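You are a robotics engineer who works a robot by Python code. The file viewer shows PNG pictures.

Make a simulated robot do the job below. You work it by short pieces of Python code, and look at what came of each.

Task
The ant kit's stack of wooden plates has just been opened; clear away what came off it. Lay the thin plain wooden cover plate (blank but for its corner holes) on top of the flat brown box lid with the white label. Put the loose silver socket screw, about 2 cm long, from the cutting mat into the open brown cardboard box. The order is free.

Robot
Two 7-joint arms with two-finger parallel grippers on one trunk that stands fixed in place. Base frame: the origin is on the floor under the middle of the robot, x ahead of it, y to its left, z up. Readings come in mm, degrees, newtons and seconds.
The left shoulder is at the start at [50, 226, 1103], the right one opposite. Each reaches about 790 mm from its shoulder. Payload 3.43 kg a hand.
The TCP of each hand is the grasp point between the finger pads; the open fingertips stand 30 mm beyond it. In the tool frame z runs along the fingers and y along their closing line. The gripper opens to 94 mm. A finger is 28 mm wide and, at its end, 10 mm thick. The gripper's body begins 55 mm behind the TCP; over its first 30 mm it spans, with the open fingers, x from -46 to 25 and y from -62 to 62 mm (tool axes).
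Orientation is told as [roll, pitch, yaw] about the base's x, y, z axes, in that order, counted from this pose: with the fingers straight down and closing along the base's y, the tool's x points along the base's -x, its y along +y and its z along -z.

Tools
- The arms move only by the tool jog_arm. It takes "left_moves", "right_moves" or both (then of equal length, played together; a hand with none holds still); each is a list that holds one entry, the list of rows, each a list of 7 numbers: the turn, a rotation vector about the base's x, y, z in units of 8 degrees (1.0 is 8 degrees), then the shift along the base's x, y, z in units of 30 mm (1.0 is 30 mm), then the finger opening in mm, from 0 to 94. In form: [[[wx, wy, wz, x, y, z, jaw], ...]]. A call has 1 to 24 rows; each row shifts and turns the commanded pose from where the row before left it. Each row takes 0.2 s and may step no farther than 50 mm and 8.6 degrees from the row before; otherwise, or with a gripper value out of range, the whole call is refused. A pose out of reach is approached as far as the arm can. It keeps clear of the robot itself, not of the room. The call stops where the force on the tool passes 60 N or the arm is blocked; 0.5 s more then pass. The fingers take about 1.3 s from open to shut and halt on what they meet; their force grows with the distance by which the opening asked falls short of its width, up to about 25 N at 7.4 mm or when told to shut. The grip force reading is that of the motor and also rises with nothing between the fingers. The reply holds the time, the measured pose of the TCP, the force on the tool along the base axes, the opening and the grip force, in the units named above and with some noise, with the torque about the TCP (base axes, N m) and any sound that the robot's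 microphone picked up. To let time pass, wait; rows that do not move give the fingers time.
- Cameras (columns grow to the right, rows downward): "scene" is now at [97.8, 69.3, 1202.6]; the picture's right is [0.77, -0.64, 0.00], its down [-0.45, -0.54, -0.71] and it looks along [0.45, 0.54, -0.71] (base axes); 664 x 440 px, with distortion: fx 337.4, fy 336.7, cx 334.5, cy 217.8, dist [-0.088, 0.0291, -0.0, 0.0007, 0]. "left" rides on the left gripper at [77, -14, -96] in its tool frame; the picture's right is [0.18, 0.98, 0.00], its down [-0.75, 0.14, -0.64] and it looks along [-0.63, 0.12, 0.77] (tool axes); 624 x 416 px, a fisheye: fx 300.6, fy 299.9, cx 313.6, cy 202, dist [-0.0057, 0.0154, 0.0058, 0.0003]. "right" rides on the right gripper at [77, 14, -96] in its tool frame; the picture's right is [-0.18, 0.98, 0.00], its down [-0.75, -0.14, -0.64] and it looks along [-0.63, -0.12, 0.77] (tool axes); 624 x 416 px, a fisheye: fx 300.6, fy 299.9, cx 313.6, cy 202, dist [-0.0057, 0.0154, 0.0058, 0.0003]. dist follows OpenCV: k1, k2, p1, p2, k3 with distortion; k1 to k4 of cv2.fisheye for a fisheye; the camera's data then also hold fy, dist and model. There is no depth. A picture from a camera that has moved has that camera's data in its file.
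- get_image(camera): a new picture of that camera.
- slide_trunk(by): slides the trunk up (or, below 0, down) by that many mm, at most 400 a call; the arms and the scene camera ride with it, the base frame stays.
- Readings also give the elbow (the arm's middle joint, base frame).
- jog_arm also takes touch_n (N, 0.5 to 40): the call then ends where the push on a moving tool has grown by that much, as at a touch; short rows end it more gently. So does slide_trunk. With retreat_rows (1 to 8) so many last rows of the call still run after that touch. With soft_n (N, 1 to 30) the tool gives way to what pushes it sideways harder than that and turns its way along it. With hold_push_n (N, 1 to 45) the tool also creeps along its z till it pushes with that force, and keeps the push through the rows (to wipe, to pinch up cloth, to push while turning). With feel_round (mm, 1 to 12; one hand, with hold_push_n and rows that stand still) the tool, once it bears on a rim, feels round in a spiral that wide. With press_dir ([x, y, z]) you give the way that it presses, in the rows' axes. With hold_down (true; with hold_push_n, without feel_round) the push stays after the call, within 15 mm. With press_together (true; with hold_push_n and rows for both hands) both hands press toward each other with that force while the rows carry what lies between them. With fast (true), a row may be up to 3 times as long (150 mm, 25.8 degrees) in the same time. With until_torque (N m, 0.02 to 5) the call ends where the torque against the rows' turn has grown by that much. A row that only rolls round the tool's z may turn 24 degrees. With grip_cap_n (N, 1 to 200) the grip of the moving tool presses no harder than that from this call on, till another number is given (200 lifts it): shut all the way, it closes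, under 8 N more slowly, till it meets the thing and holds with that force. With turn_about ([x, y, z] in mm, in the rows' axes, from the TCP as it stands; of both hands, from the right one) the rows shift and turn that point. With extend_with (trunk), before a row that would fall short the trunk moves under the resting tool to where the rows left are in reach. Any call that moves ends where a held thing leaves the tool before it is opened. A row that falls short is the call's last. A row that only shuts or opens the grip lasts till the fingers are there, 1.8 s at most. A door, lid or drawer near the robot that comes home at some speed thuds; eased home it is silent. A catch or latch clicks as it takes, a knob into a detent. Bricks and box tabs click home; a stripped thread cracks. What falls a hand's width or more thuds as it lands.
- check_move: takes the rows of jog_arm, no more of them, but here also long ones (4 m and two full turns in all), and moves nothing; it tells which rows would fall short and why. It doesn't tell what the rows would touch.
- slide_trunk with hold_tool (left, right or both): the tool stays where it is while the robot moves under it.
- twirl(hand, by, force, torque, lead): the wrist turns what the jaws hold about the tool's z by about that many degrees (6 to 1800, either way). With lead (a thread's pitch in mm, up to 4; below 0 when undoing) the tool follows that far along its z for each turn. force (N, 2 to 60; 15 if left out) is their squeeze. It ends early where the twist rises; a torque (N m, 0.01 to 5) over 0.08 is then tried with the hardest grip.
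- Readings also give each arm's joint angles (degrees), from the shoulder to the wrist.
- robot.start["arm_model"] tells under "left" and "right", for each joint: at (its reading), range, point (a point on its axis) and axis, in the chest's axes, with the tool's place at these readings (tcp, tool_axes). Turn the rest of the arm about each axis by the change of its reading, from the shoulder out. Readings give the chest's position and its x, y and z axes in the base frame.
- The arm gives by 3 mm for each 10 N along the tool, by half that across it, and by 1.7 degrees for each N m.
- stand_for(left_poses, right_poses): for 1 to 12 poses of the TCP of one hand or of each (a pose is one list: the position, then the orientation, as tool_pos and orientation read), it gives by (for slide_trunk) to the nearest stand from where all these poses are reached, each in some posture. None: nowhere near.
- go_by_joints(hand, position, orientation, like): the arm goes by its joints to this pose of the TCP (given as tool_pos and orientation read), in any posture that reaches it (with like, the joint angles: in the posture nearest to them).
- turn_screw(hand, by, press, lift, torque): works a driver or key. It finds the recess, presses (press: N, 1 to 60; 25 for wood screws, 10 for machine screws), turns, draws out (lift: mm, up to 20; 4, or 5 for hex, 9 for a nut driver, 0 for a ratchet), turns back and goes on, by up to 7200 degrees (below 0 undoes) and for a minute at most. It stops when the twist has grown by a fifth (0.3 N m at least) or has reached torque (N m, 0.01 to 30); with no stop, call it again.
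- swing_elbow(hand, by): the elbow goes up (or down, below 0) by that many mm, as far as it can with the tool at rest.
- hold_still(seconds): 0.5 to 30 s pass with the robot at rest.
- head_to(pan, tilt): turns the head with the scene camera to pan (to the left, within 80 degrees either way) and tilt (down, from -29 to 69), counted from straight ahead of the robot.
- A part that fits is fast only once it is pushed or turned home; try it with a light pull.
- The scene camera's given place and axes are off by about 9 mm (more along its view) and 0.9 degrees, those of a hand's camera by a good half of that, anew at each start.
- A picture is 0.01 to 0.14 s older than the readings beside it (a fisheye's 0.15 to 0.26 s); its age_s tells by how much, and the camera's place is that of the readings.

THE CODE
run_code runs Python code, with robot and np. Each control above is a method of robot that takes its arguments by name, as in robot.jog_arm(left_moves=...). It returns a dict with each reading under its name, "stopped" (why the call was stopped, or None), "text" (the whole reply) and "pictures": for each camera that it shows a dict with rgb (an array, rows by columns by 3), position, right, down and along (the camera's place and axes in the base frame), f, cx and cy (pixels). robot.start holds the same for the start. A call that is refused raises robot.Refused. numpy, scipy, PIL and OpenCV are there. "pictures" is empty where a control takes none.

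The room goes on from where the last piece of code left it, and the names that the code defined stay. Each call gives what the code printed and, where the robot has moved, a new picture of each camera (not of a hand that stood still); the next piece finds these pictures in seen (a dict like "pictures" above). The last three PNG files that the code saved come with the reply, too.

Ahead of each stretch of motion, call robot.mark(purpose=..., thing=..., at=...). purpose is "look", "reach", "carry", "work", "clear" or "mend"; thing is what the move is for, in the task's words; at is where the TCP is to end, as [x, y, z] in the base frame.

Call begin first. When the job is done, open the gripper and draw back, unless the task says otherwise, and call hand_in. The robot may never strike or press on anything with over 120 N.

Request:
begin()

```text
The code runs in /workdir/runs/start0.
clock: 0.0
left_tool_pos: [304.4, 396.2, 1044.1]
left_orientation: [0.0, -0.1, 0.1]
left_wrist_force: [0.8, -0.8, 0.9]
left_ft_torque: [-0.02, 0.03, -0.01]
left_gripper_width: 94.2
left_finger_force: 0.0
left_joint angles: [19.2, 114.4, -6.6, 120.5, 116.7, -89.8, 24.9]
left_elbow: [27.6, 504.3, 1226.6]
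right_tool_pos: [341.4, 57.4, 1108.7]
right_orientation: [0.0, 0.0, 0.1]
right_wrist_force: [0.4, -0.4, -0.6]
right_ft_torque: [0.03, 0.0, 0.0]
right_gripper_width: 93.9
right_finger_force: 0.1
right_joint angles: [110.0, 3.4, -74.4, 90.0, -69.2, 105.7, -87.7]
right_elbow: [333.4, -219.0, 1209.0]
trunk travel left (down, up): [-130.0, 137.0]
chest position: [0.3, -0.6, 1102.7]
chest axes: [[1.0, 0.0004, 0.0], [-0.0004, 1.0, 0.0], [0.0, 0.0, 1.0]]
head pan, tilt: [50.2, 45.1]
at 0 s; pictures: scene, right, left
```

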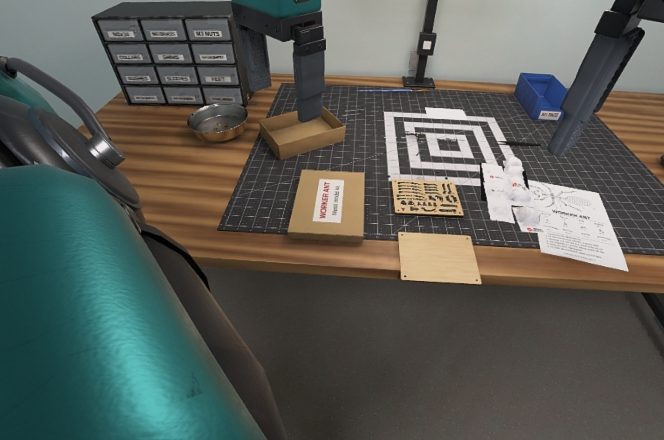

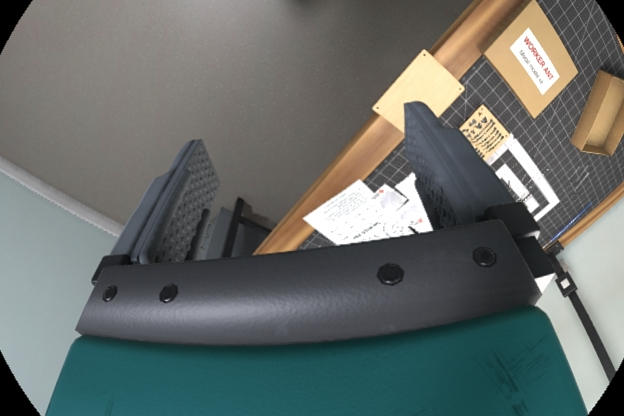

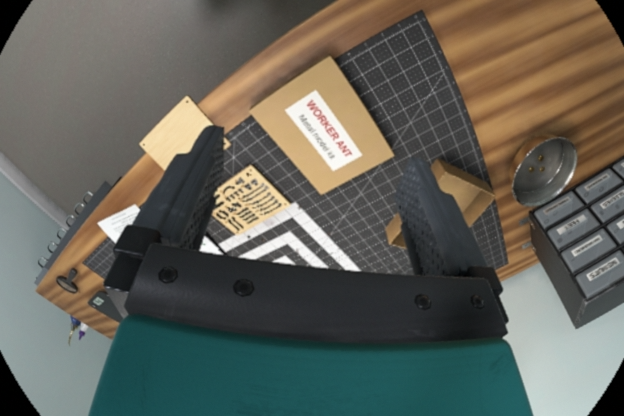

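```python
import cv2, numpy as np
from PIL import Image
print(robot.start.keys())
for k,p in robot.start['pictures'].items():
    print(k,{a:(b if a!='rgb' else b.shape) for a,b in p.items()})
print(robot.start['arm_model'])
P0=robot.start['pictures']
def up(p,name,box=None,s=3):
    im=p['rgb'] if isinstance(p,dict) else p
    if box: im=im[box[1]:box[3],box[0]:box[2]]
    Image.fromarray(cv2.resize(im,None,fx=s,fy=s,interpolation=cv2.INTER_CUBIC)).save(name)
up(P0['scene'],'s.png',(200,60,664,300),4)
up(P0['right'],'r.png',(300,0,624,260),4)
up(P0['left'],'l.png',(100,0,624,290),3)
```

```text
dict_keys(['stopped', 'text', 'clock', 'left_tool_pos', 'left_orientation', 'left_wrist_force', 'left_ft_torque', 'left_gripper_width', 'left_finger_force', 'left_joint angles', 'left_elbow', 'right_tool_pos', 'right_orientation', 'right_wrist_force', 'right_ft_torque', 'right_gripper_width', 'right_finger_force', 'right_joint angles', 'right_elbow', 'trunk travel left (down, up)', 'chest position', 'chest axes', 'head pan, tilt', 'pictures', 'arm_model'])
scene {'position': array([  97.8,   69.3, 1202.6]), 'right': array([ 0.7682, -0.6402,  0.    ]), 'down': array([-0.4533, -0.544 , -0.7061]), 'along': array([ 0.452 ,  0.5424, -0.7081]), 'f': 337.4, 'cx': 334.5, 'cy': 217.8, 'fy': 336.7, 'dist': array([-0.088 ,  0.0291, -0.    ,  0.0007,  0.    ]), 'model': 'radial', 'age_s': 0.07, 'rgb': (440, 664, 3)}
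right {'position': array([ 265.9,   72.9, 1205.9]), 'right': array([1.841e-01, 9.829e-01, 5.000e-04]), 'down': array([ 0.7544, -0.1417,  0.641 ]), 'along': array([ 0.63  , -0.1176, -0.7676]), 'f': 300.6, 'cx': 313.6, 'cy': 202.0, 'fy': 299.9, 'dist': array([-0.0057,  0.0154,  0.0058,  0.0003]), 'model': 'fisheye', 'age_s': 0.229, 'rgb': (416, 624, 3)}
left {'position': array([ 225.2,  381.2, 1140.2]), 'right': array([-1.854e-01,  9.826e-01,  5.000e-04]), 'down': array([0.752 , 0.1416, 0.6438]), 'along': array([ 0.6326,  0.1198, -0.7652]), 'f': 300.6, 'cx': 313.6, 'cy': 202.0, 'fy': 299.9, 'dist': array([-0.0057,  0.0154,  0.0058,  0.0003]), 'model': 'fisheye', 'age_s': 0.205, 'rgb': (416, 624, 3)}
{'left': {'at': [19.15, 114.42, -6.63, 120.45, 116.75, -89.79, 24.95], 'range': [[-66.0, 170.0], [-23.0, 147.0], [-147.0, 147.0], [2.0, 144.0], [-164.0, 164.0], [-115.0, 115.0], [-172.0, 172.0]], 'point': [[50.0, 161.2, 0.0], [50.0, 225.6, 0.0], [37.6, 308.6, 35.6], [28.2, 503.2, 123.2], [121.1, 479.8, 132.0], [302.5, 395.8, 131.4], [302.6, 395.9, 76.4]], 'axis': [[0.0, -1.0, 0.0], [0.9447, 0.0, 0.328], [0.1356, -0.9105, -0.3906], [0.1875, 0.4107, -0.8923], [-0.9074, 0.4203, 0.0027], [-0.4203, -0.9074, -0.0016], [-0.0016, -0.001, 1.0]], 'slides': [False, False, False, False, False, False, False], 'tcp': [302.8, 396.0, -58.6], 'tool_axes': [[-1.0, -0.0017, -0.0016], [-0.0017, 1.0, 0.001], [0.0016, 0.001, -1.0]]}, 'right': {'at': [110.0, 3.41, -74.44, 89.99, -69.15, 105.75, -87.72], 'range': [[-66.0, 170.0], [-23.0, 147.0], [-147.0, 147.0], [2.0, 144.0], [-164.0, 164.0], [-115.0, 115.0], [-172.0, 172.0]], 'point': [[50.0, -161.2, 0.0], [50.0, -225.6, 0.0], [135.5, -231.0, 31.1], [334.2, -224.5, 109.1], [349.4, -135.2, 141.5], [341.9, 57.1, 195.8], [341.8, 57.1, 140.8]], 'axis': [[0.0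, -1.0, 0.0], [0.342, 0.0, -0.9397], [0.938, -0.0595, 0.3414], [-0.3445, -0.2677, 0.8998], [-0.0377, 0.9617, 0.2717], [-0.9992, -0.0395, 0.0012], [-0.0012, 0.0003, -1.0]], 'slides': [False, False, False, False, False, False, False], 'tcp': [341.7, 57.1, 5.8], 'tool_axes': [[-1.0, 0.0002, 0.0012], [0.0002, 1.0, 0.0003], [-0.0012, 0.0003, -1.0]]}}
at 0 s; pictures: s.png, r.png, l.png
```

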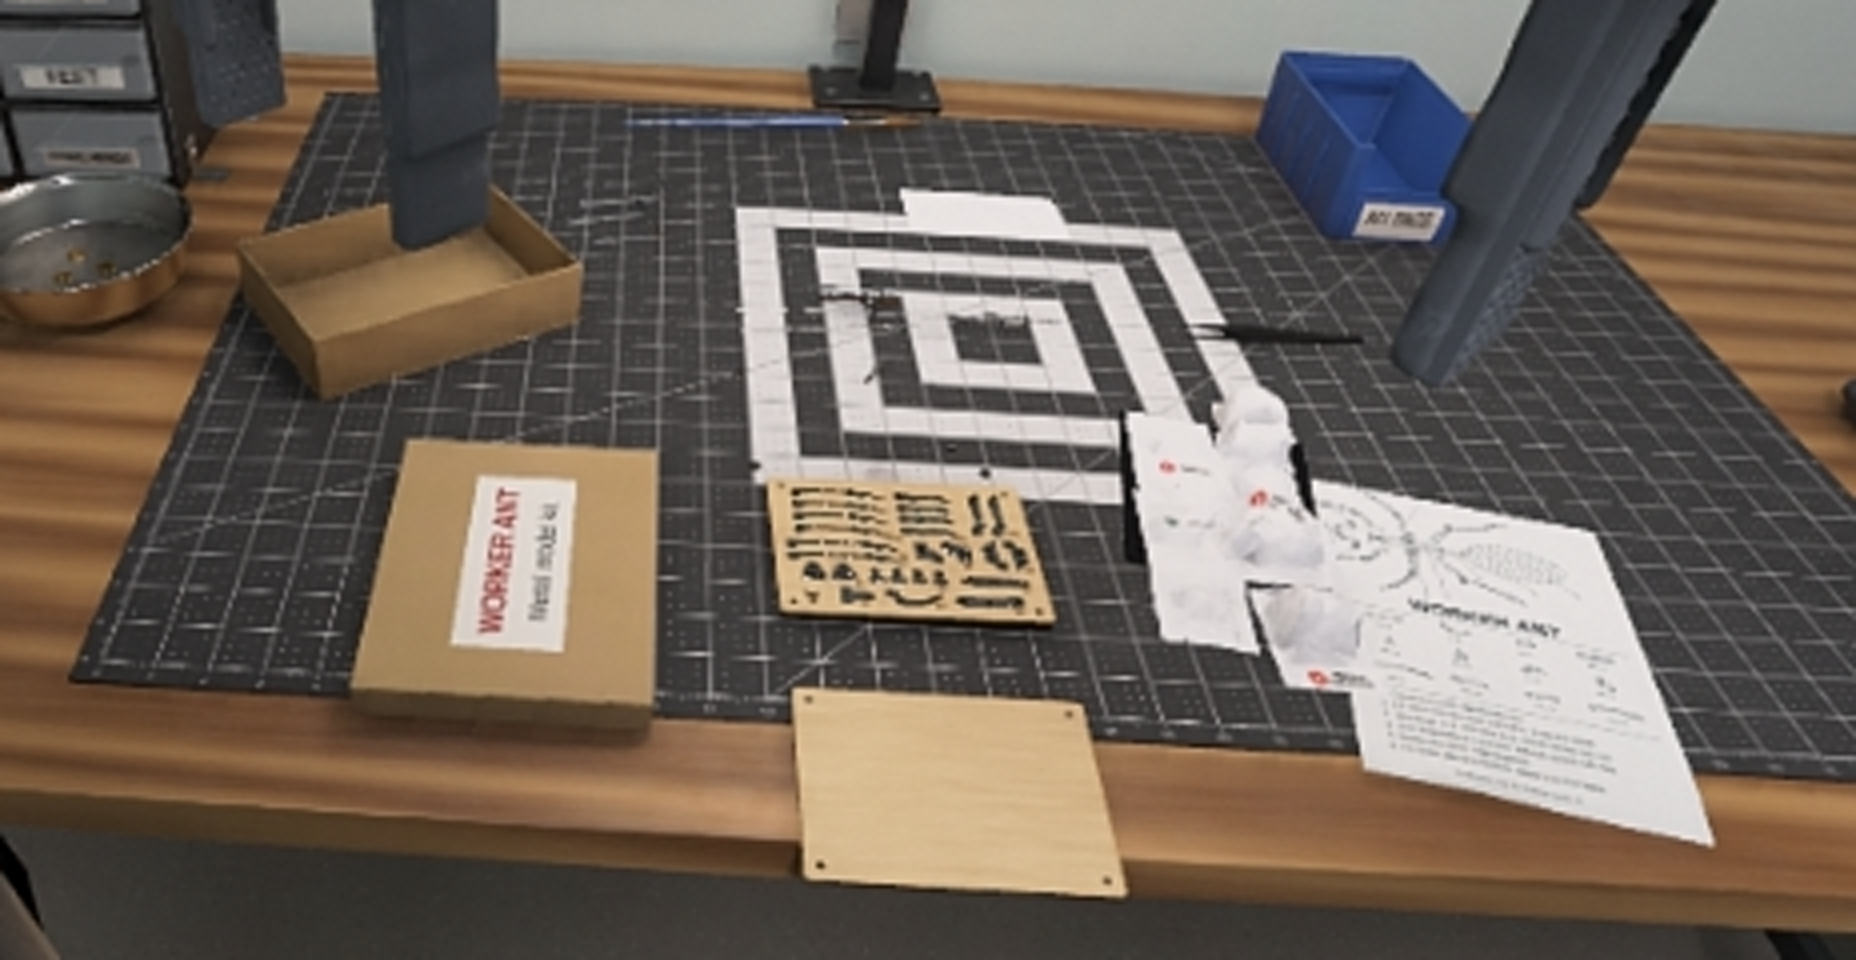

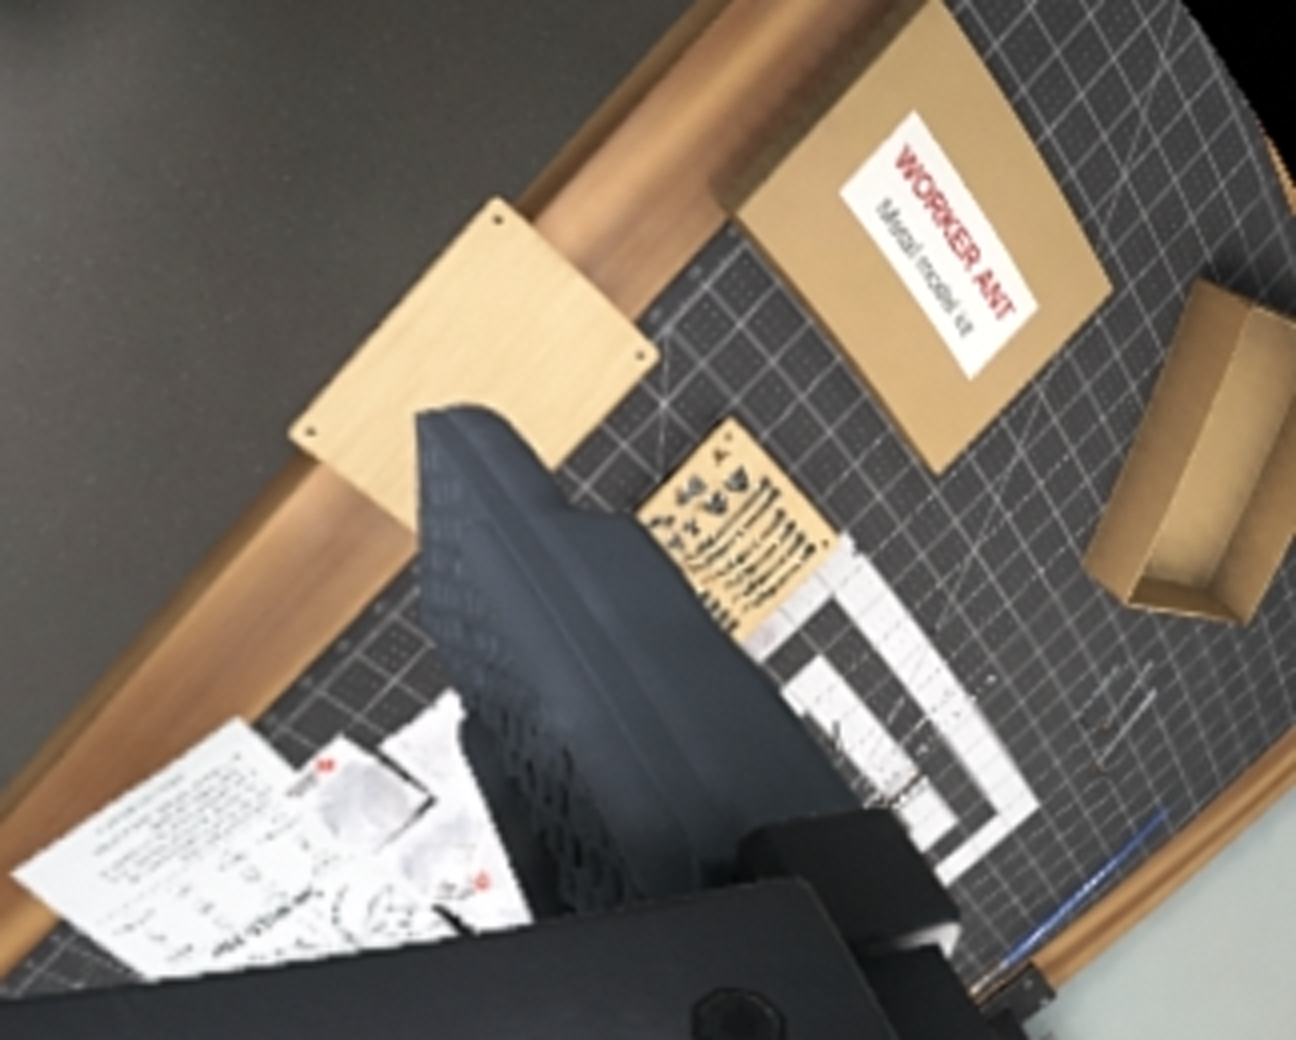

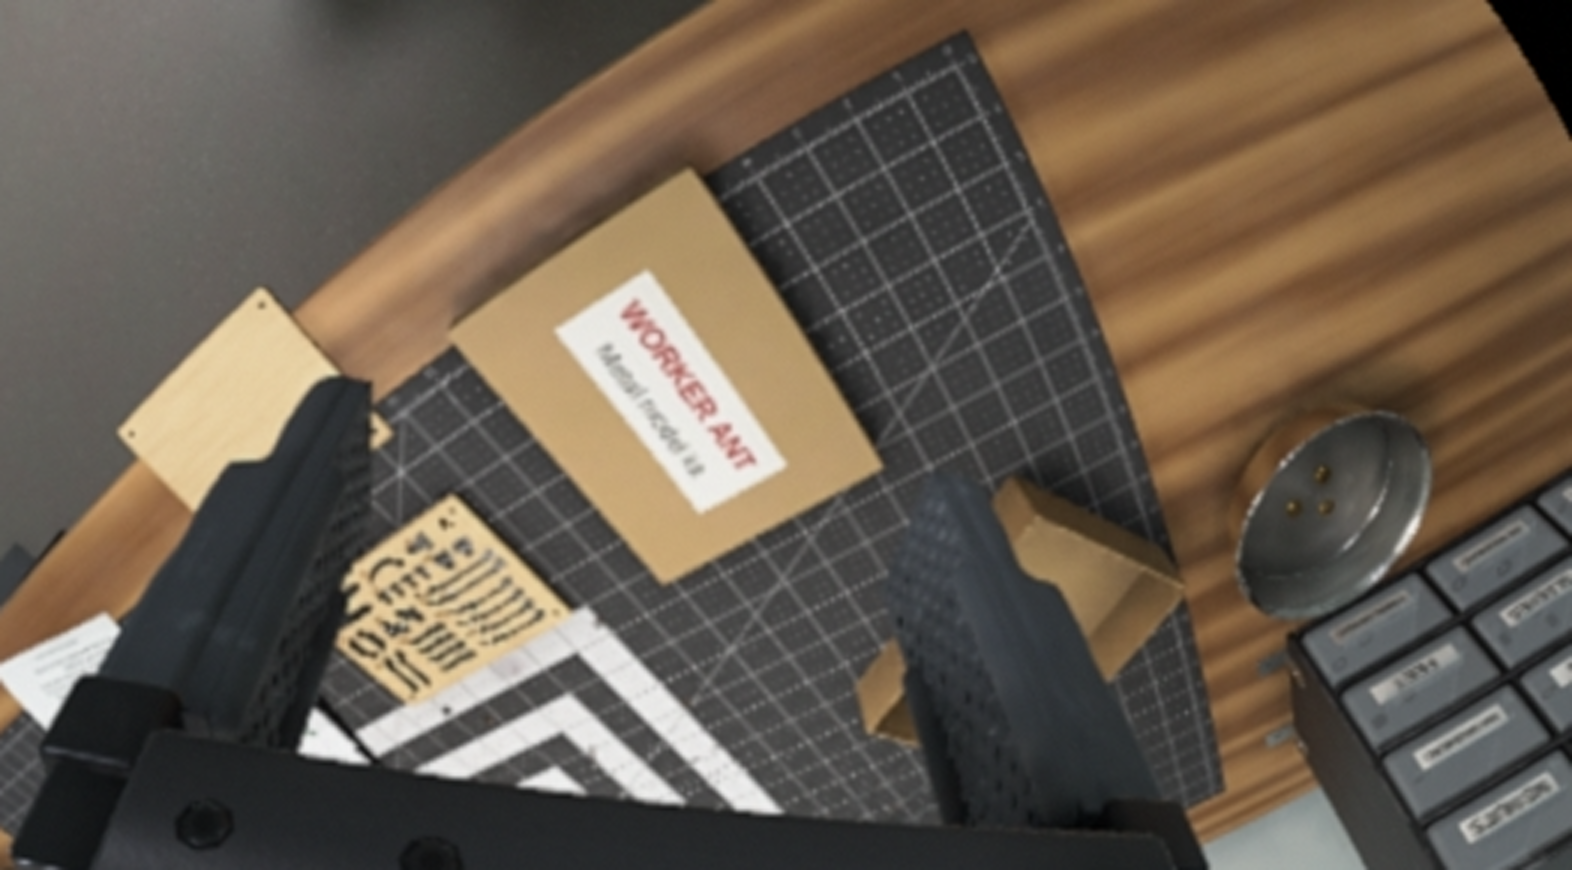

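```python
def ray(p,uv):
    K=np.array([[p['f'],0,p['cx']],[0,p['fy'],p['cy']],[0,0,1.]])
    pts=np.array(uv,float).reshape(-1,1,2)
    if p['model']=='fisheye':
        d=(pts.reshape(-1,2)-[p['cx'],p['cy']])/[p['f'],p['fy']]
        td=np.linalg.norm(d,axis=1); t=td.copy(); k=p['dist']
        for i in range(30): t=td/(1+k[0]*t**2+k[1]*t**4+k[2]*t**6+k[3]*t**8)
        v=np.c_[d/np.maximum(td,1e-9)[:,None]*np.sin(t)[:,None],np.cos(t)]
    else:
        n=cv2.undistortPointsIter(pts,K,np.array(p['dist']),None,None,(3,50,1e-9)).reshape(-1,2)
        v=np.c_[n,np.ones(len(n))]
    R=np.array([p['right'],p['down'],p['along']])
    w=v@R
    w/=np.linalg.norm(w,axis=1)[:,None]
    return w if np.ndim(uv)>1 else w[0]
def proj(p,X):
    X=np.array(X,float); one=X.ndim==1; X=X.reshape(-1,3)
    R=np.array([p['right'],p['down'],p['along']])
    v=(X-p['position'])@R.T; k=p['dist']
    if p['model']=='fisheye':
        r=np.hypot(v[:,0],v[:,1]); t=np.arctan2(r,v[:,2]); td=t*(1+k[0]*t**2+k[1]*t**4+k[2]*t**6+k[3]*t**8)
        n=v[:,:2]*(td/np.maximum(r,1e-9))[:,None]
    else:
        n=v[:,:2]/v[:,2:]; r2=(n**2).sum(1); x,y=n.T
        f=1+k[0]*r2+k[1]*r2**2+k[4]*r2**3
        n=np.c_[x*f+2*k[2]*x*y+k[3]*(r2+2*x*x), y*f+k[2]*(r2+2*y*y)+2*k[3]*x*y]
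    o=n*[p['f'],p['fy']]+[p['cx'],p['cy']]
    return o[0] if one else o
def onz(p,uv,z):
    w=ray(p,uv); c=np.array(p['position'])
    return c+w*((z-c[2])/w[...,2])[...,None]
def tri(obs):
    A=np.zeros((3,3));b=np.zeros(3);L=[]
    for p,uv in obs:
        w=ray(p,uv);M=np.eye(3)-np.outer(w,w);A+=M;b+=M@p['position'];L.append((M,p['position']))
    X=np.linalg.solve(A,b)
    return X.round(1),[round(float(np.linalg.norm(M@(X-c))),1) for M,c in L]
def avg(cam,n=6):
    ps=[robot.get_image(camera=cam)['pictures'][cam] for i in range(n)]
    p=dict(ps[0]); p['rgb']=np.mean([q['rgb'] for q in ps],0).round().astype(np.uint8)
    for k in ['position','right','down','along']: p[k]=np.mean([q[k] for q in ps],0)
    return p
S=avg('scene',10);R0=avg('right',10);L0=avg('left',10)
s=lambda x,y:(S,(200+(x+.5)/4-.5,60+(y+.5)/4-.5))
r=lambda x,y:(R0,(300+(x+.5)/4-.5,(y+.5)/4-.5))
l=lambda x,y:(L0,(100+(x+.5)/3-.5,(y+.5)/3-.5))
print('hole NL',tri([s(820,864),r(497,219),l(262,304)]))
print('hole NR',tri([s(1107,881),r(311,431),l(131,434)]))
print('hole FL',tri([s(808,699),r(640,355),l(375,436)]))
print('lid NR',tri([s(650,706),r(735,214),l(449,331)]))
print('lid FR',tri([s(657,451),r(940,474),l(665,584)]))
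print('lid FL',tri([s(408,440),r(1112,289),l(883,465)]))
print('lid NL',tri([s(352,688),l(693,168)]))
print('stack NL',tri([s(793,602),r(729,437),l(452,510)]))
print('mat NL',tri([s(72,682),l(968,30)]))
up(S,'s.png',(330,90,500,190),10)
up(R0,'r.png',(470,120,620,240),9)
up(L0,'l.png',(200,170,400,280),8)
```

```text
hole NL (array([384.2, 231.2, 757.5]), [6.4, 10.3, 7.2])
hole NR (array([465.8, 150.5, 757.1]), [7.0, 11.2, 6.8])
hole FL (array([443.8, 291.5, 763.3]), [7.0, 10.5, 8.3])
lid NR (array([380.1, 326. , 774.7]), [6.8, 8.8, 6.8])
lid FR (array([497.4, 445.5, 782. ]), [7.5, 8.3, 5.3])
lid FL (array([406.1, 532. , 783.5]), [8.3, 7.4, 6.3])
lid NL (array([291.1, 417.3, 780.1]), [6.2, 6.2])
stack NL (array([479.5, 333.8, 769. ]), [7.4, 9.1, 6.2])
mat NL (array([205.5, 518.3, 757. ]), [7.8, 7.8])
at 0 s; pictures: s.png, r.png, l.png
```

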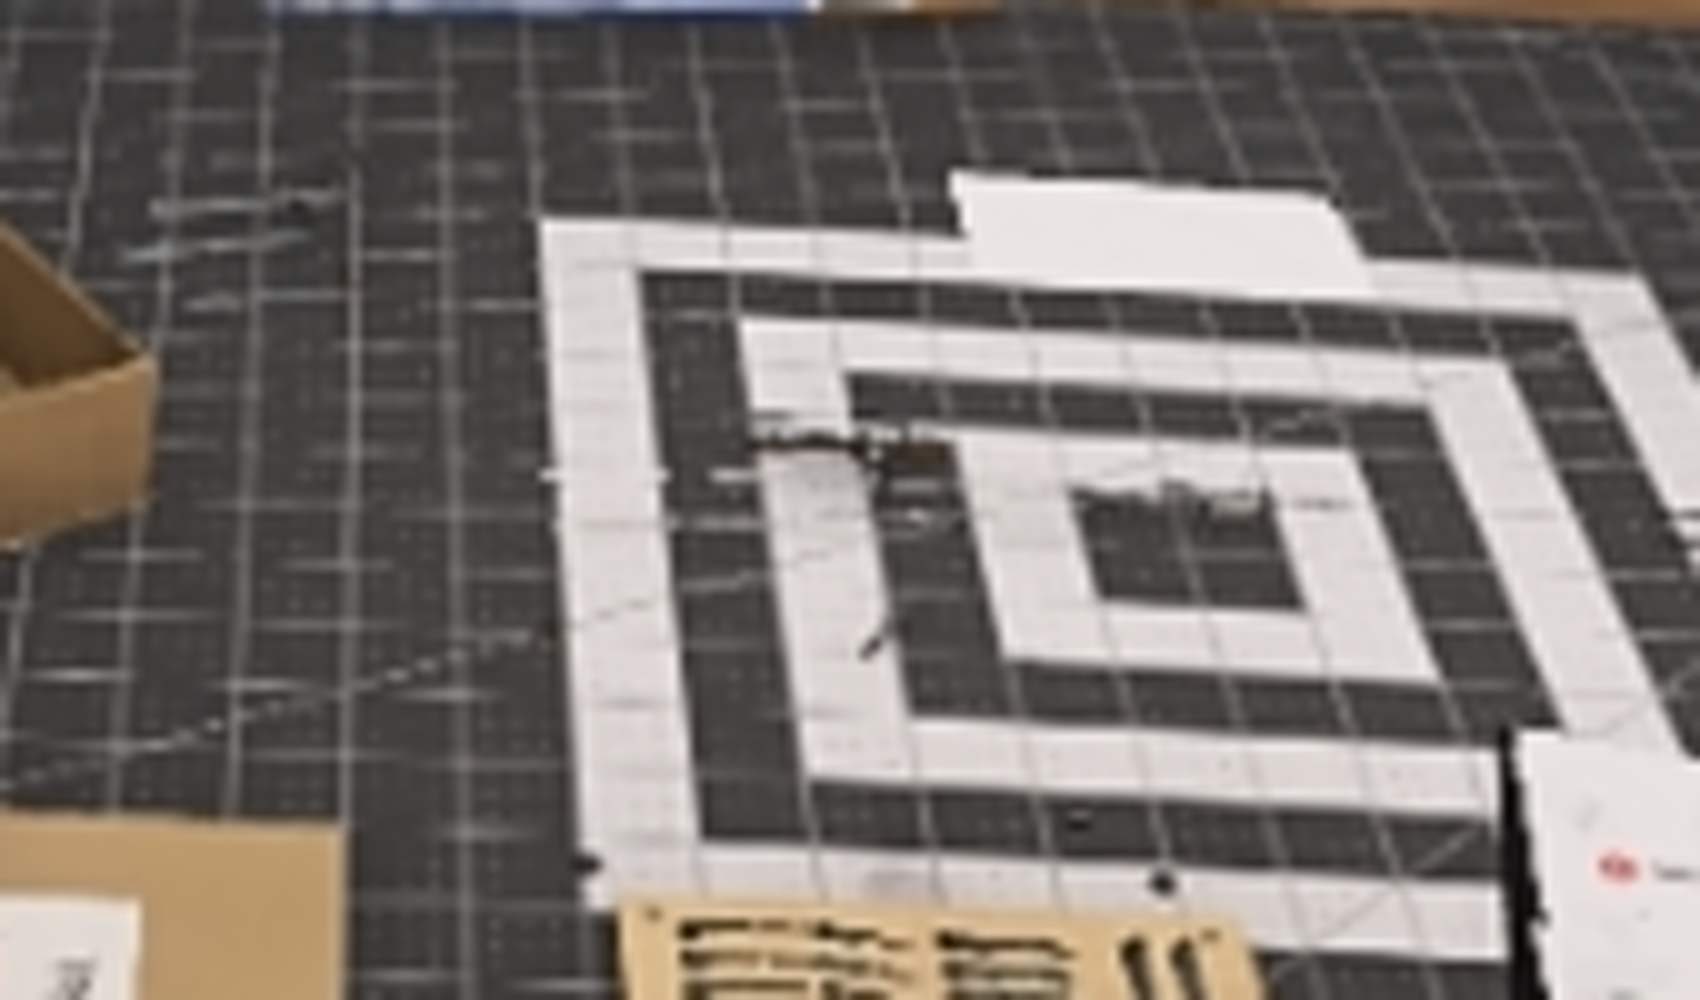

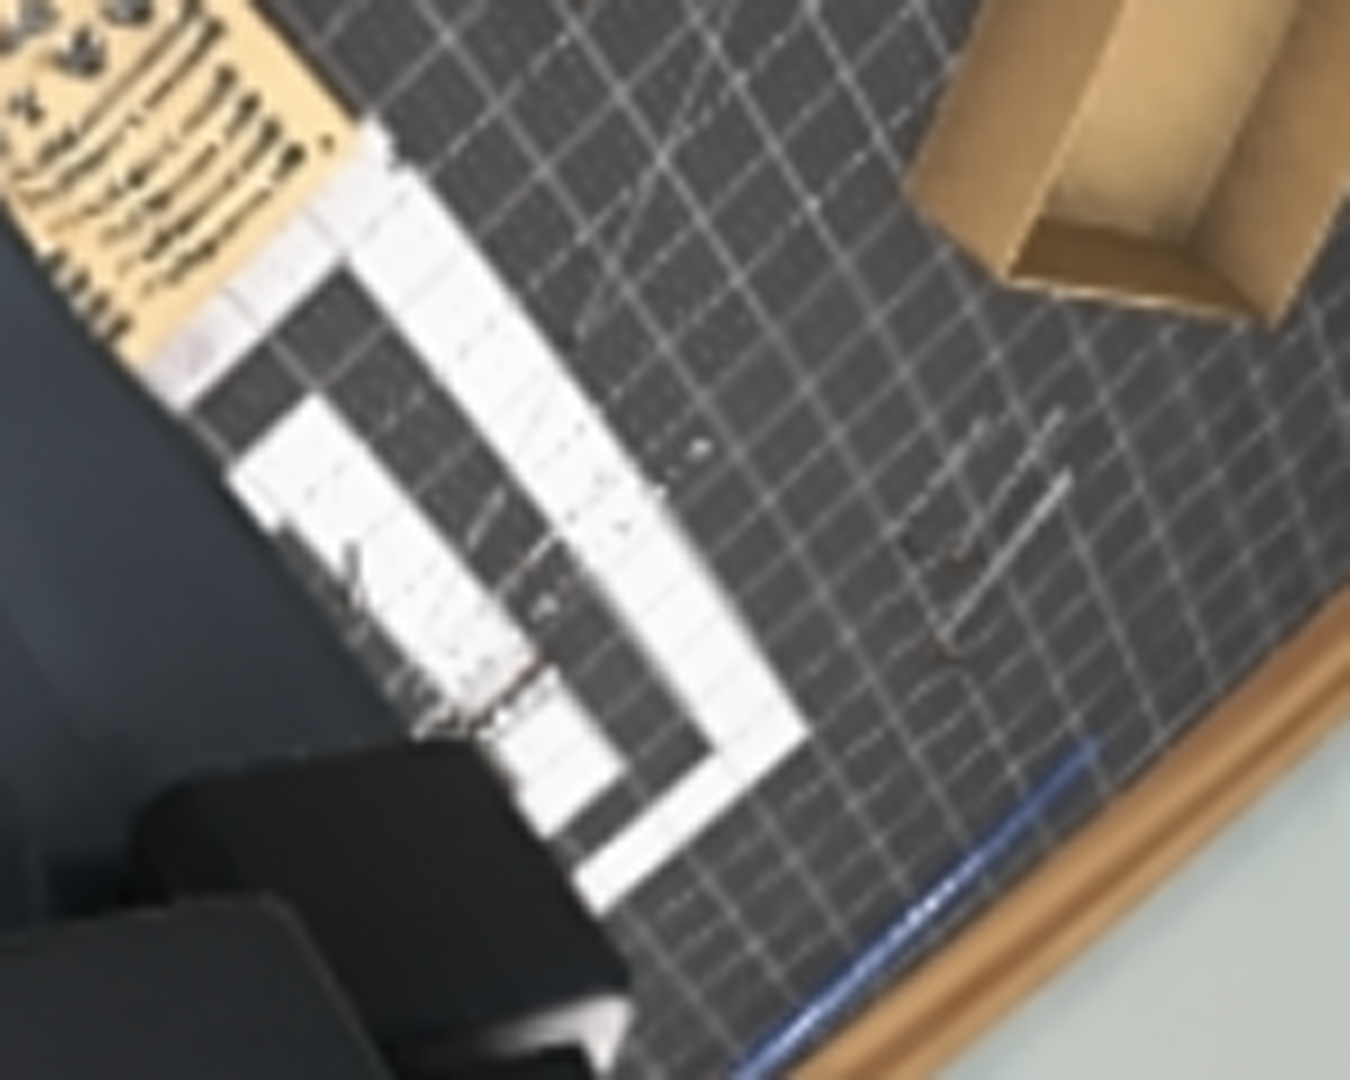

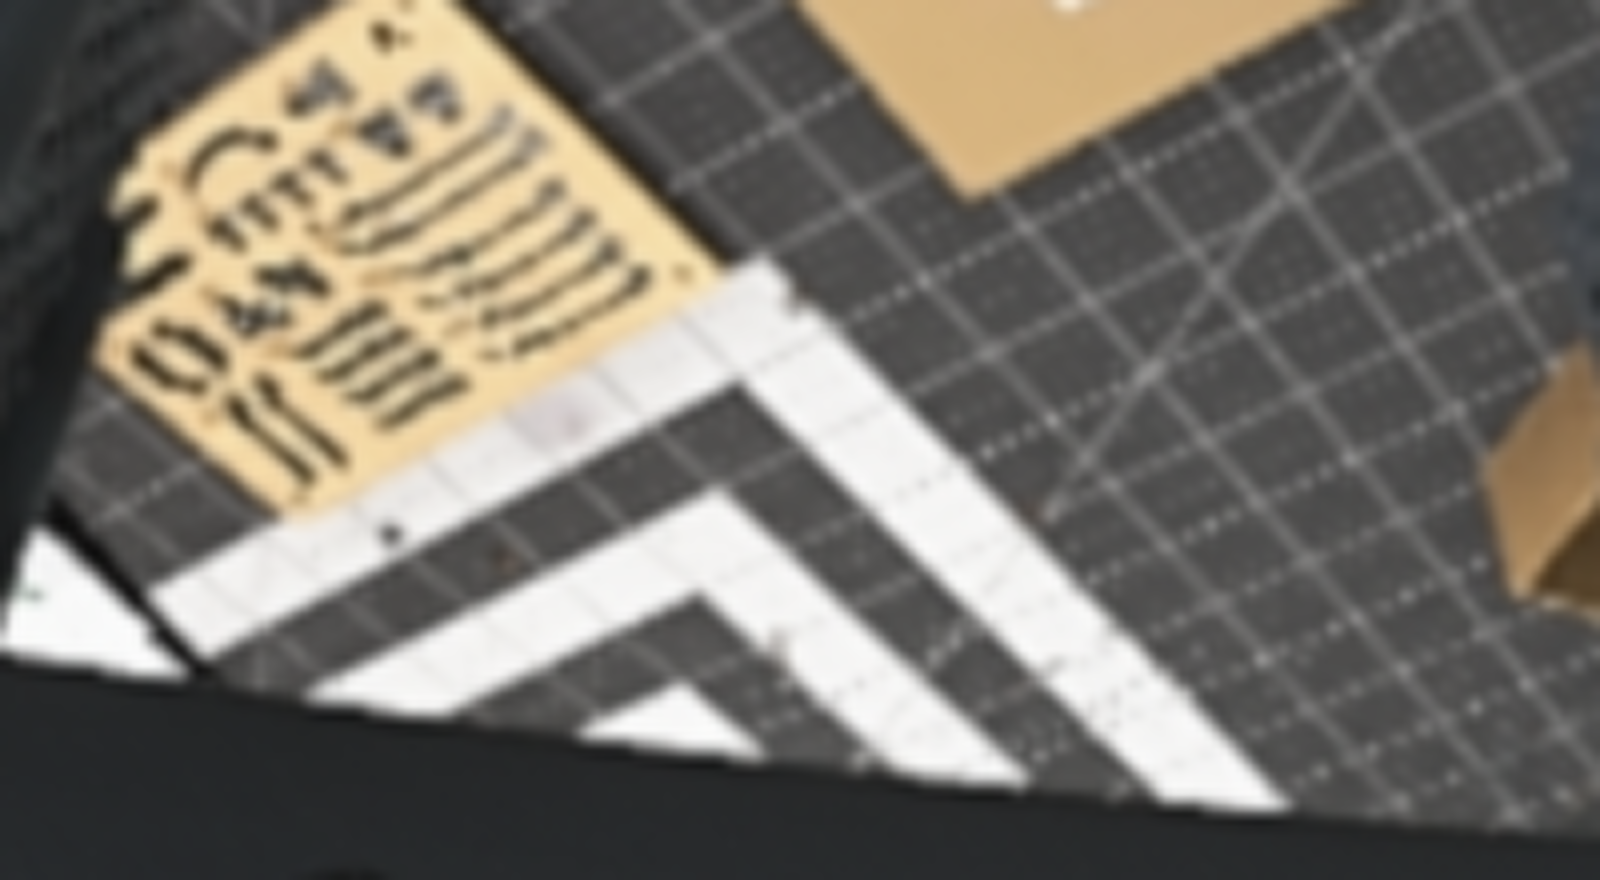

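```python
from scipy.spatial.transform import Rotation as Rot
U=np.array([1,-1,0])/2**.5; V=np.array([1,1,0])/2**.5; Z=np.array([0,0,1.])
def top(p,z,u0,u1,v0,v1,sc=2,grid=50):
    uu,vv=np.meshgrid(np.arange(u0,u1,1/sc),np.arange(v1,v0,-1/sc))
    X=uu[...,None]*U+vv[...,None]*V+z*Z
    m=proj(p,X.reshape(-1,3)).reshape(*uu.shape,2).astype(np.float32)
    im=cv2.remap(p['rgb'],m[...,0],m[...,1],cv2.INTER_CUBIC)
    if grid:
        for u in range(int(np.ceil(u0/grid))*grid,int(u1),grid):
            x=int((u-u0)*sc);cv2.line(im,(x,0),(x,10),(255,0,0),1);cv2.putText(im,str(u),(x+2,22),0,.45,(255,0,0),1)
        for v in range(int(np.ceil(v0/grid))*grid,int(v1),grid):
            y=int((v1-v)*sc);cv2.line(im,(0,y),(10,y),(255,0,0),1);cv2.putText(im,str(v),(12,y+4),0,.45,(255,0,0),1)
    return im
for n,p in (('s',S),('r',R0),('l',L0)):
    Image.fromarray(top(p,759,-260,440,380,1000,2)).save(n+'.png')
```

```text
at 0 s; pictures: s.png, r.png, l.png
```

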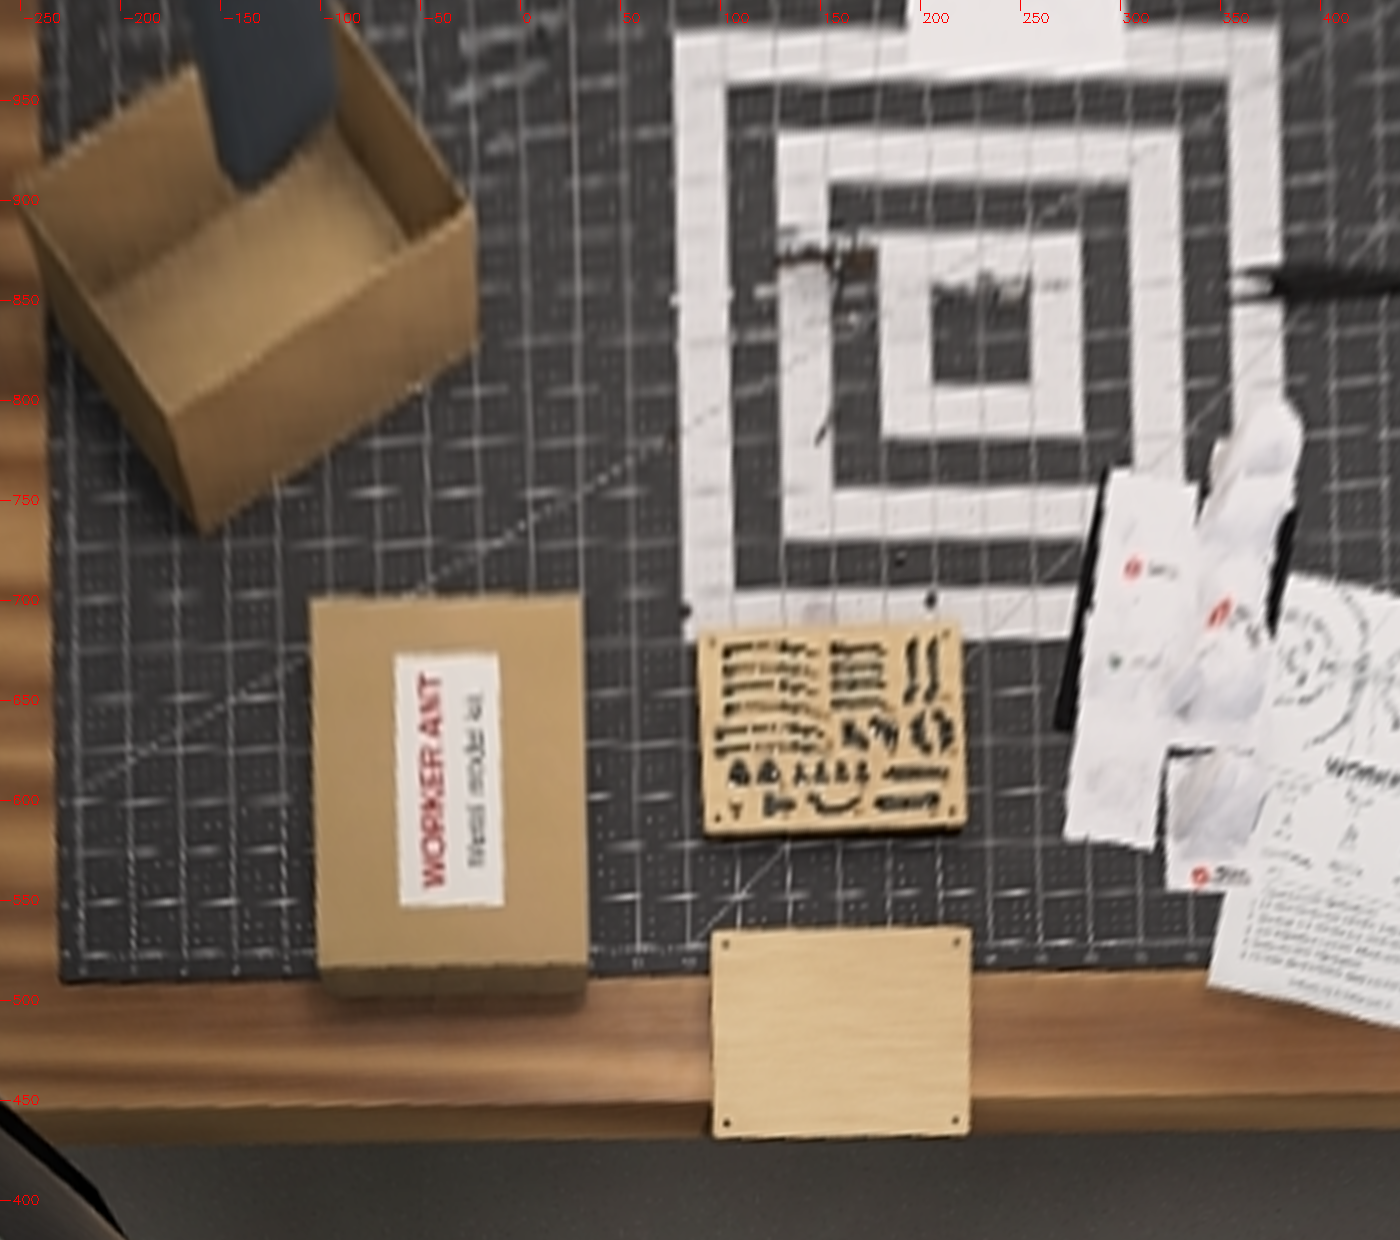

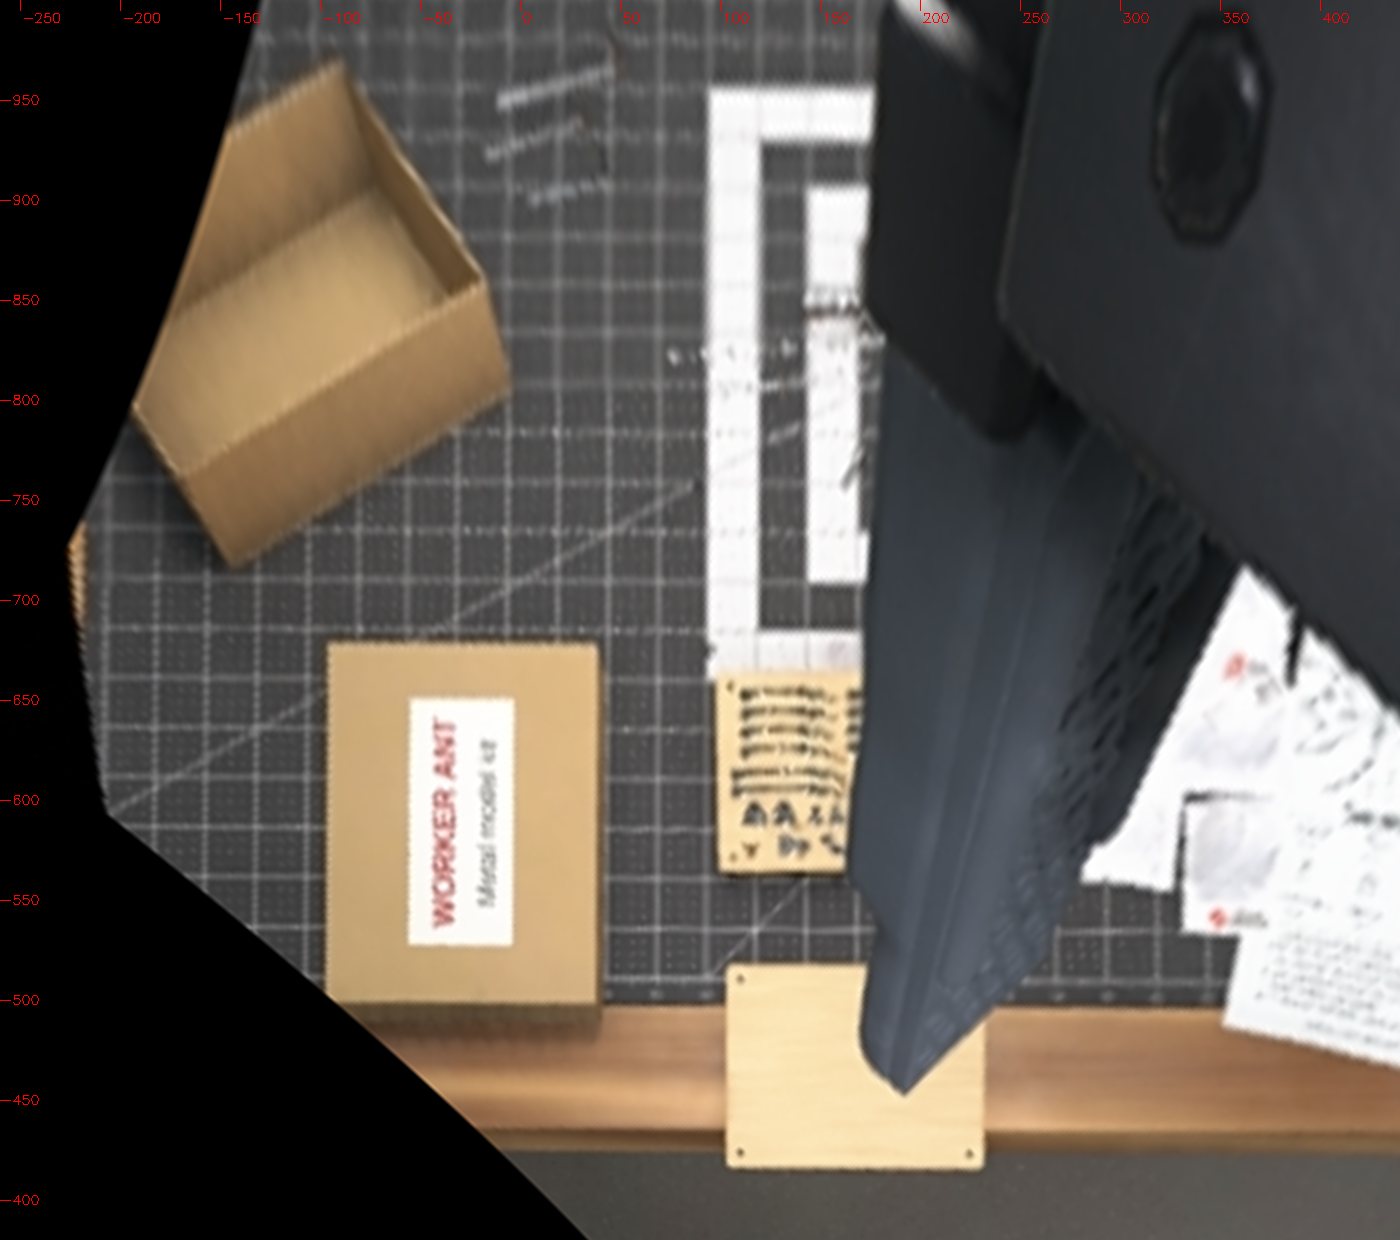

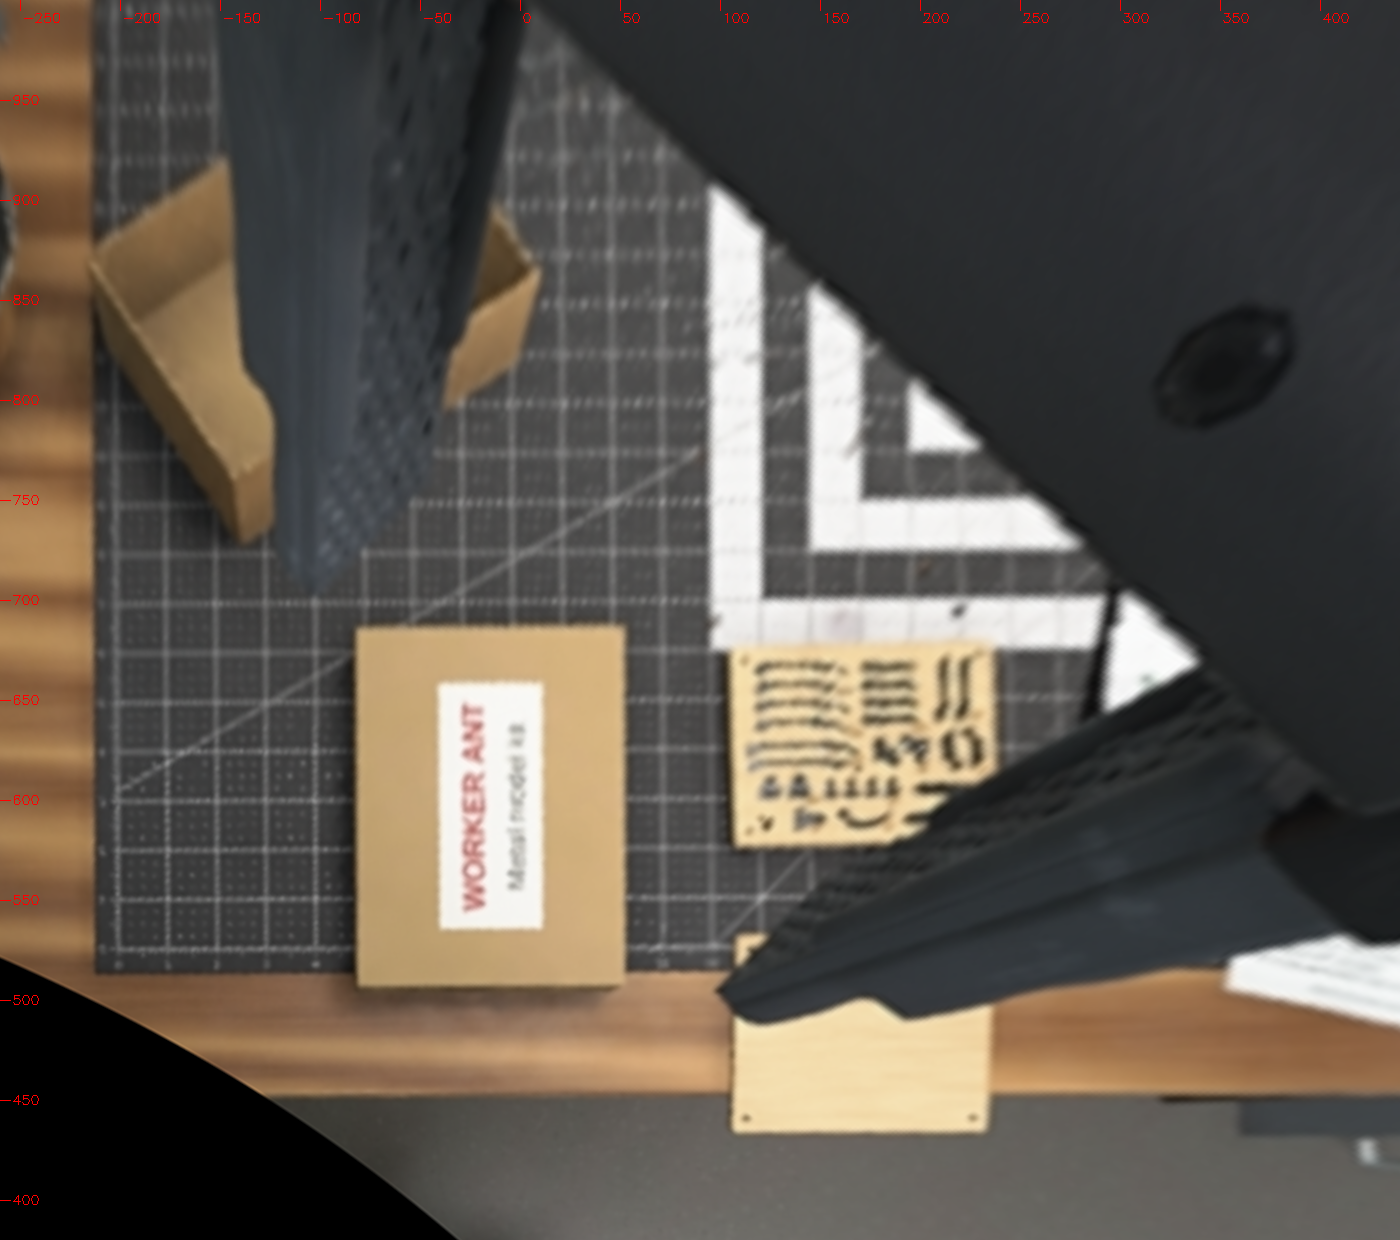

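```python
from scipy.optimize import least_squares
G=25.4
def withpose(p,R,c):
    q=dict(p);q['right'],q['down'],q['along']=R[:,0],R[:,1],R[:,2];q['position']=np.array(c);return q
def Rof(p):
    M=np.array([p['right'],p['down'],p['along']]).T
    u,_,vt=np.linalg.svd(M);return u@vt
def pnp(p,X,uv,R,c):
    f=lambda x:(proj(withpose(p,Rot.from_rotvec(x[:3]).as_matrix()@R,c+x[3:]*100),X)-uv).ravel()
    o=least_squares(f,np.zeros(6),loss='soft_l1',f_scale=.3)
    return withpose(p,Rot.from_rotvec(o.x[:3]).as_matrix()@R,c+o.x[3:]*100),np.linalg.norm(o.fun.reshape(-1,2),axis=1)
def gridfit(q,its=3,srch=5,verbose=True):
    # q: picture with pose in the mat frame
    g=cv2.cvtColor(q['rgb'],cv2.COLOR_RGB2GRAY).astype(np.float32);sc=3;h=9
    H,W=g.shape
    for it in range(its):
        n=int((h+srch)*sc);a=np.arange(-n,n+1)/sc;aa,bb=np.meshgrid(a,a)
        t=np.arange(-h*sc,h*sc+1)/sc
        X=[];uv=[]
        for i in range(1,35):
            for j in range(1,23):
                c0=np.array([i*G,j*G,0.])
                if (c0-q['position'])@q['along']<10: continue
                m0=proj(q,[c0,c0+[1,0,0],c0+[0,1,0]])
                if not(8<m0[0,0]<W-8 and 8<m0[0,1]<H-8):continue
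                Ji=np.linalg.inv((m0[1:]-m0[0]).T); sx,sy=np.linalg.norm(Ji,axis=1)
                if max(sx,sy)>3.2: continue
                T=np.maximum(np.exp(-t[None,:]**2/(2*((.7*sx)**2+.1))),np.exp(-t[:,None]**2/(2*((.7*sy)**2+.1)))).astype(np.float32)
                m=proj(q,np.c_[aa.ravel()+i*G,bb.ravel()+j*G,np.zeros(aa.size)]).reshape(*aa.shape,2).astype(np.float32)
                pt=cv2.remap(g,m[...,0],m[...,1],cv2.INTER_CUBIC)
                cc=cv2.matchTemplate(pt,T,cv2.TM_CCOEFF_NORMED)
                y,x=np.unravel_index(cc.argmax(),cc.shape)
                if cc.max()<.6 or min(x,y)==0 or max(x,y)==cc.shape[0]-1:continue
                dx=.5*(cc[y,x-1]-cc[y,x+1])/(cc[y,x-1]-2*cc[y,x]+cc[y,x+1]);dy=.5*(cc[y-1,x]-cc[y+1,x])/(cc[y-1,x]-2*cc[y,x]+cc[y+1,x])
                k=(cc.shape[0]-1)/2
                X.append(c0);uv.append(proj(q,c0+[(x+dx-k)/sc,(y+dy-k)/sc,0]))
        X=np.array(X);uv=np.array(uv)
        q,e=pnp(q,X,uv,Rof(q),q['position'])
        ok=e<max(.8,2.5*np.median(e));q,e=pnp(q,X[ok],uv[ok],Rof(q),q['position']);srch=3
    if verbose:print('pts',ok.sum(),'of',len(ok),'rms',np.sqrt((e**2).mean()).round(2))
    q['gX']=X[ok];q['guv']=uv[ok]
    return q
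def init_from(p,pts):
    X=np.array([[i*G,j*G,0] for i,j,_,_ in pts]);W=np.array([(-260+x/2)*U+(1000-y/2)*V+759*Z for _,_,x,y in pts])
    Rm=np.c_[U,V,Z];o=-205*U+522*V+759*Z
    return pnp(p,X,proj(p,W),Rm.T@Rof(p),Rm.T@(p['position']-o))[0]
Lm=gridfit(init_from(L0,[(0,0,120,948),(12,6,712,649),(14,8,811,549),(16,10,910,450),(0,7,118,603)]))
Rm_=gridfit(init_from(R0,[(12,6,708,679),(14,8,807,581),(12,18,709,89),(10,0,607,977),(2,7,206,628)]))
Sm=gridfit(init_from(S,[(0,0,82,958),(12,6,684,640),(12,18,675,32),(24,18,1280,28),(16,10,882,437),(20,10,1083,436)]))
def matpose(p,q):
    R=Rof(p)@Rof(q).T;o=p['position']-R@q['position'];return R,o
for p,q in((S,Sm),(R0,Rm_),(L0,Lm)):
    R,o=matpose(p,q);print(Rot.from_matrix(R).as_euler('xyz',degrees=True).round(2),o.round(1),'cam h',q['position'].round(1),'z',p['position'][2]-q['position'][2])
Rb=np.diag([-1.,1,-1])
def Rtool(o): return Rot.from_euler('xyz',o,degrees=True).as_matrix()@Rb
def ori(R): return Rot.from_matrix(R@Rb.T).as_euler('xyz',degrees=True)
for t in (0,10,15,20,25,30):
    o=[0,-t,20];tip=np.array([670,435,754.]);pos=tip-30*Rtool(o)[:,2]
    print(t,robot.stand_for(left_poses=[list(pos)+o])['text'])
```

```text
pts 83 of 83 rms 0.26
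pts 57 of 57 rms 0.2
pts 51 of 53 rms 0.23
[  0.33   0.34 -43.99] [215.6 526.6 757. ] cam h [ 230.2 -408.1  449.3] z 753.2737471507974
[ -0.5    0.26 -45.13] [214.1 514.4 754.2] cam h [ 347.3 -278.8  450.9] z 755.0466067396837
[-4.00e-02 -4.30e-01 -4.49e+01] [229.5 517.8 747.5] cam h [  96.3 -100.1  392. ] z 748.2483392436188
0 by: None
10 by: None
15 by: None
20 by: None
25 by: -100.0
30 by: -100.0
at 0 s; pictures: scene
```

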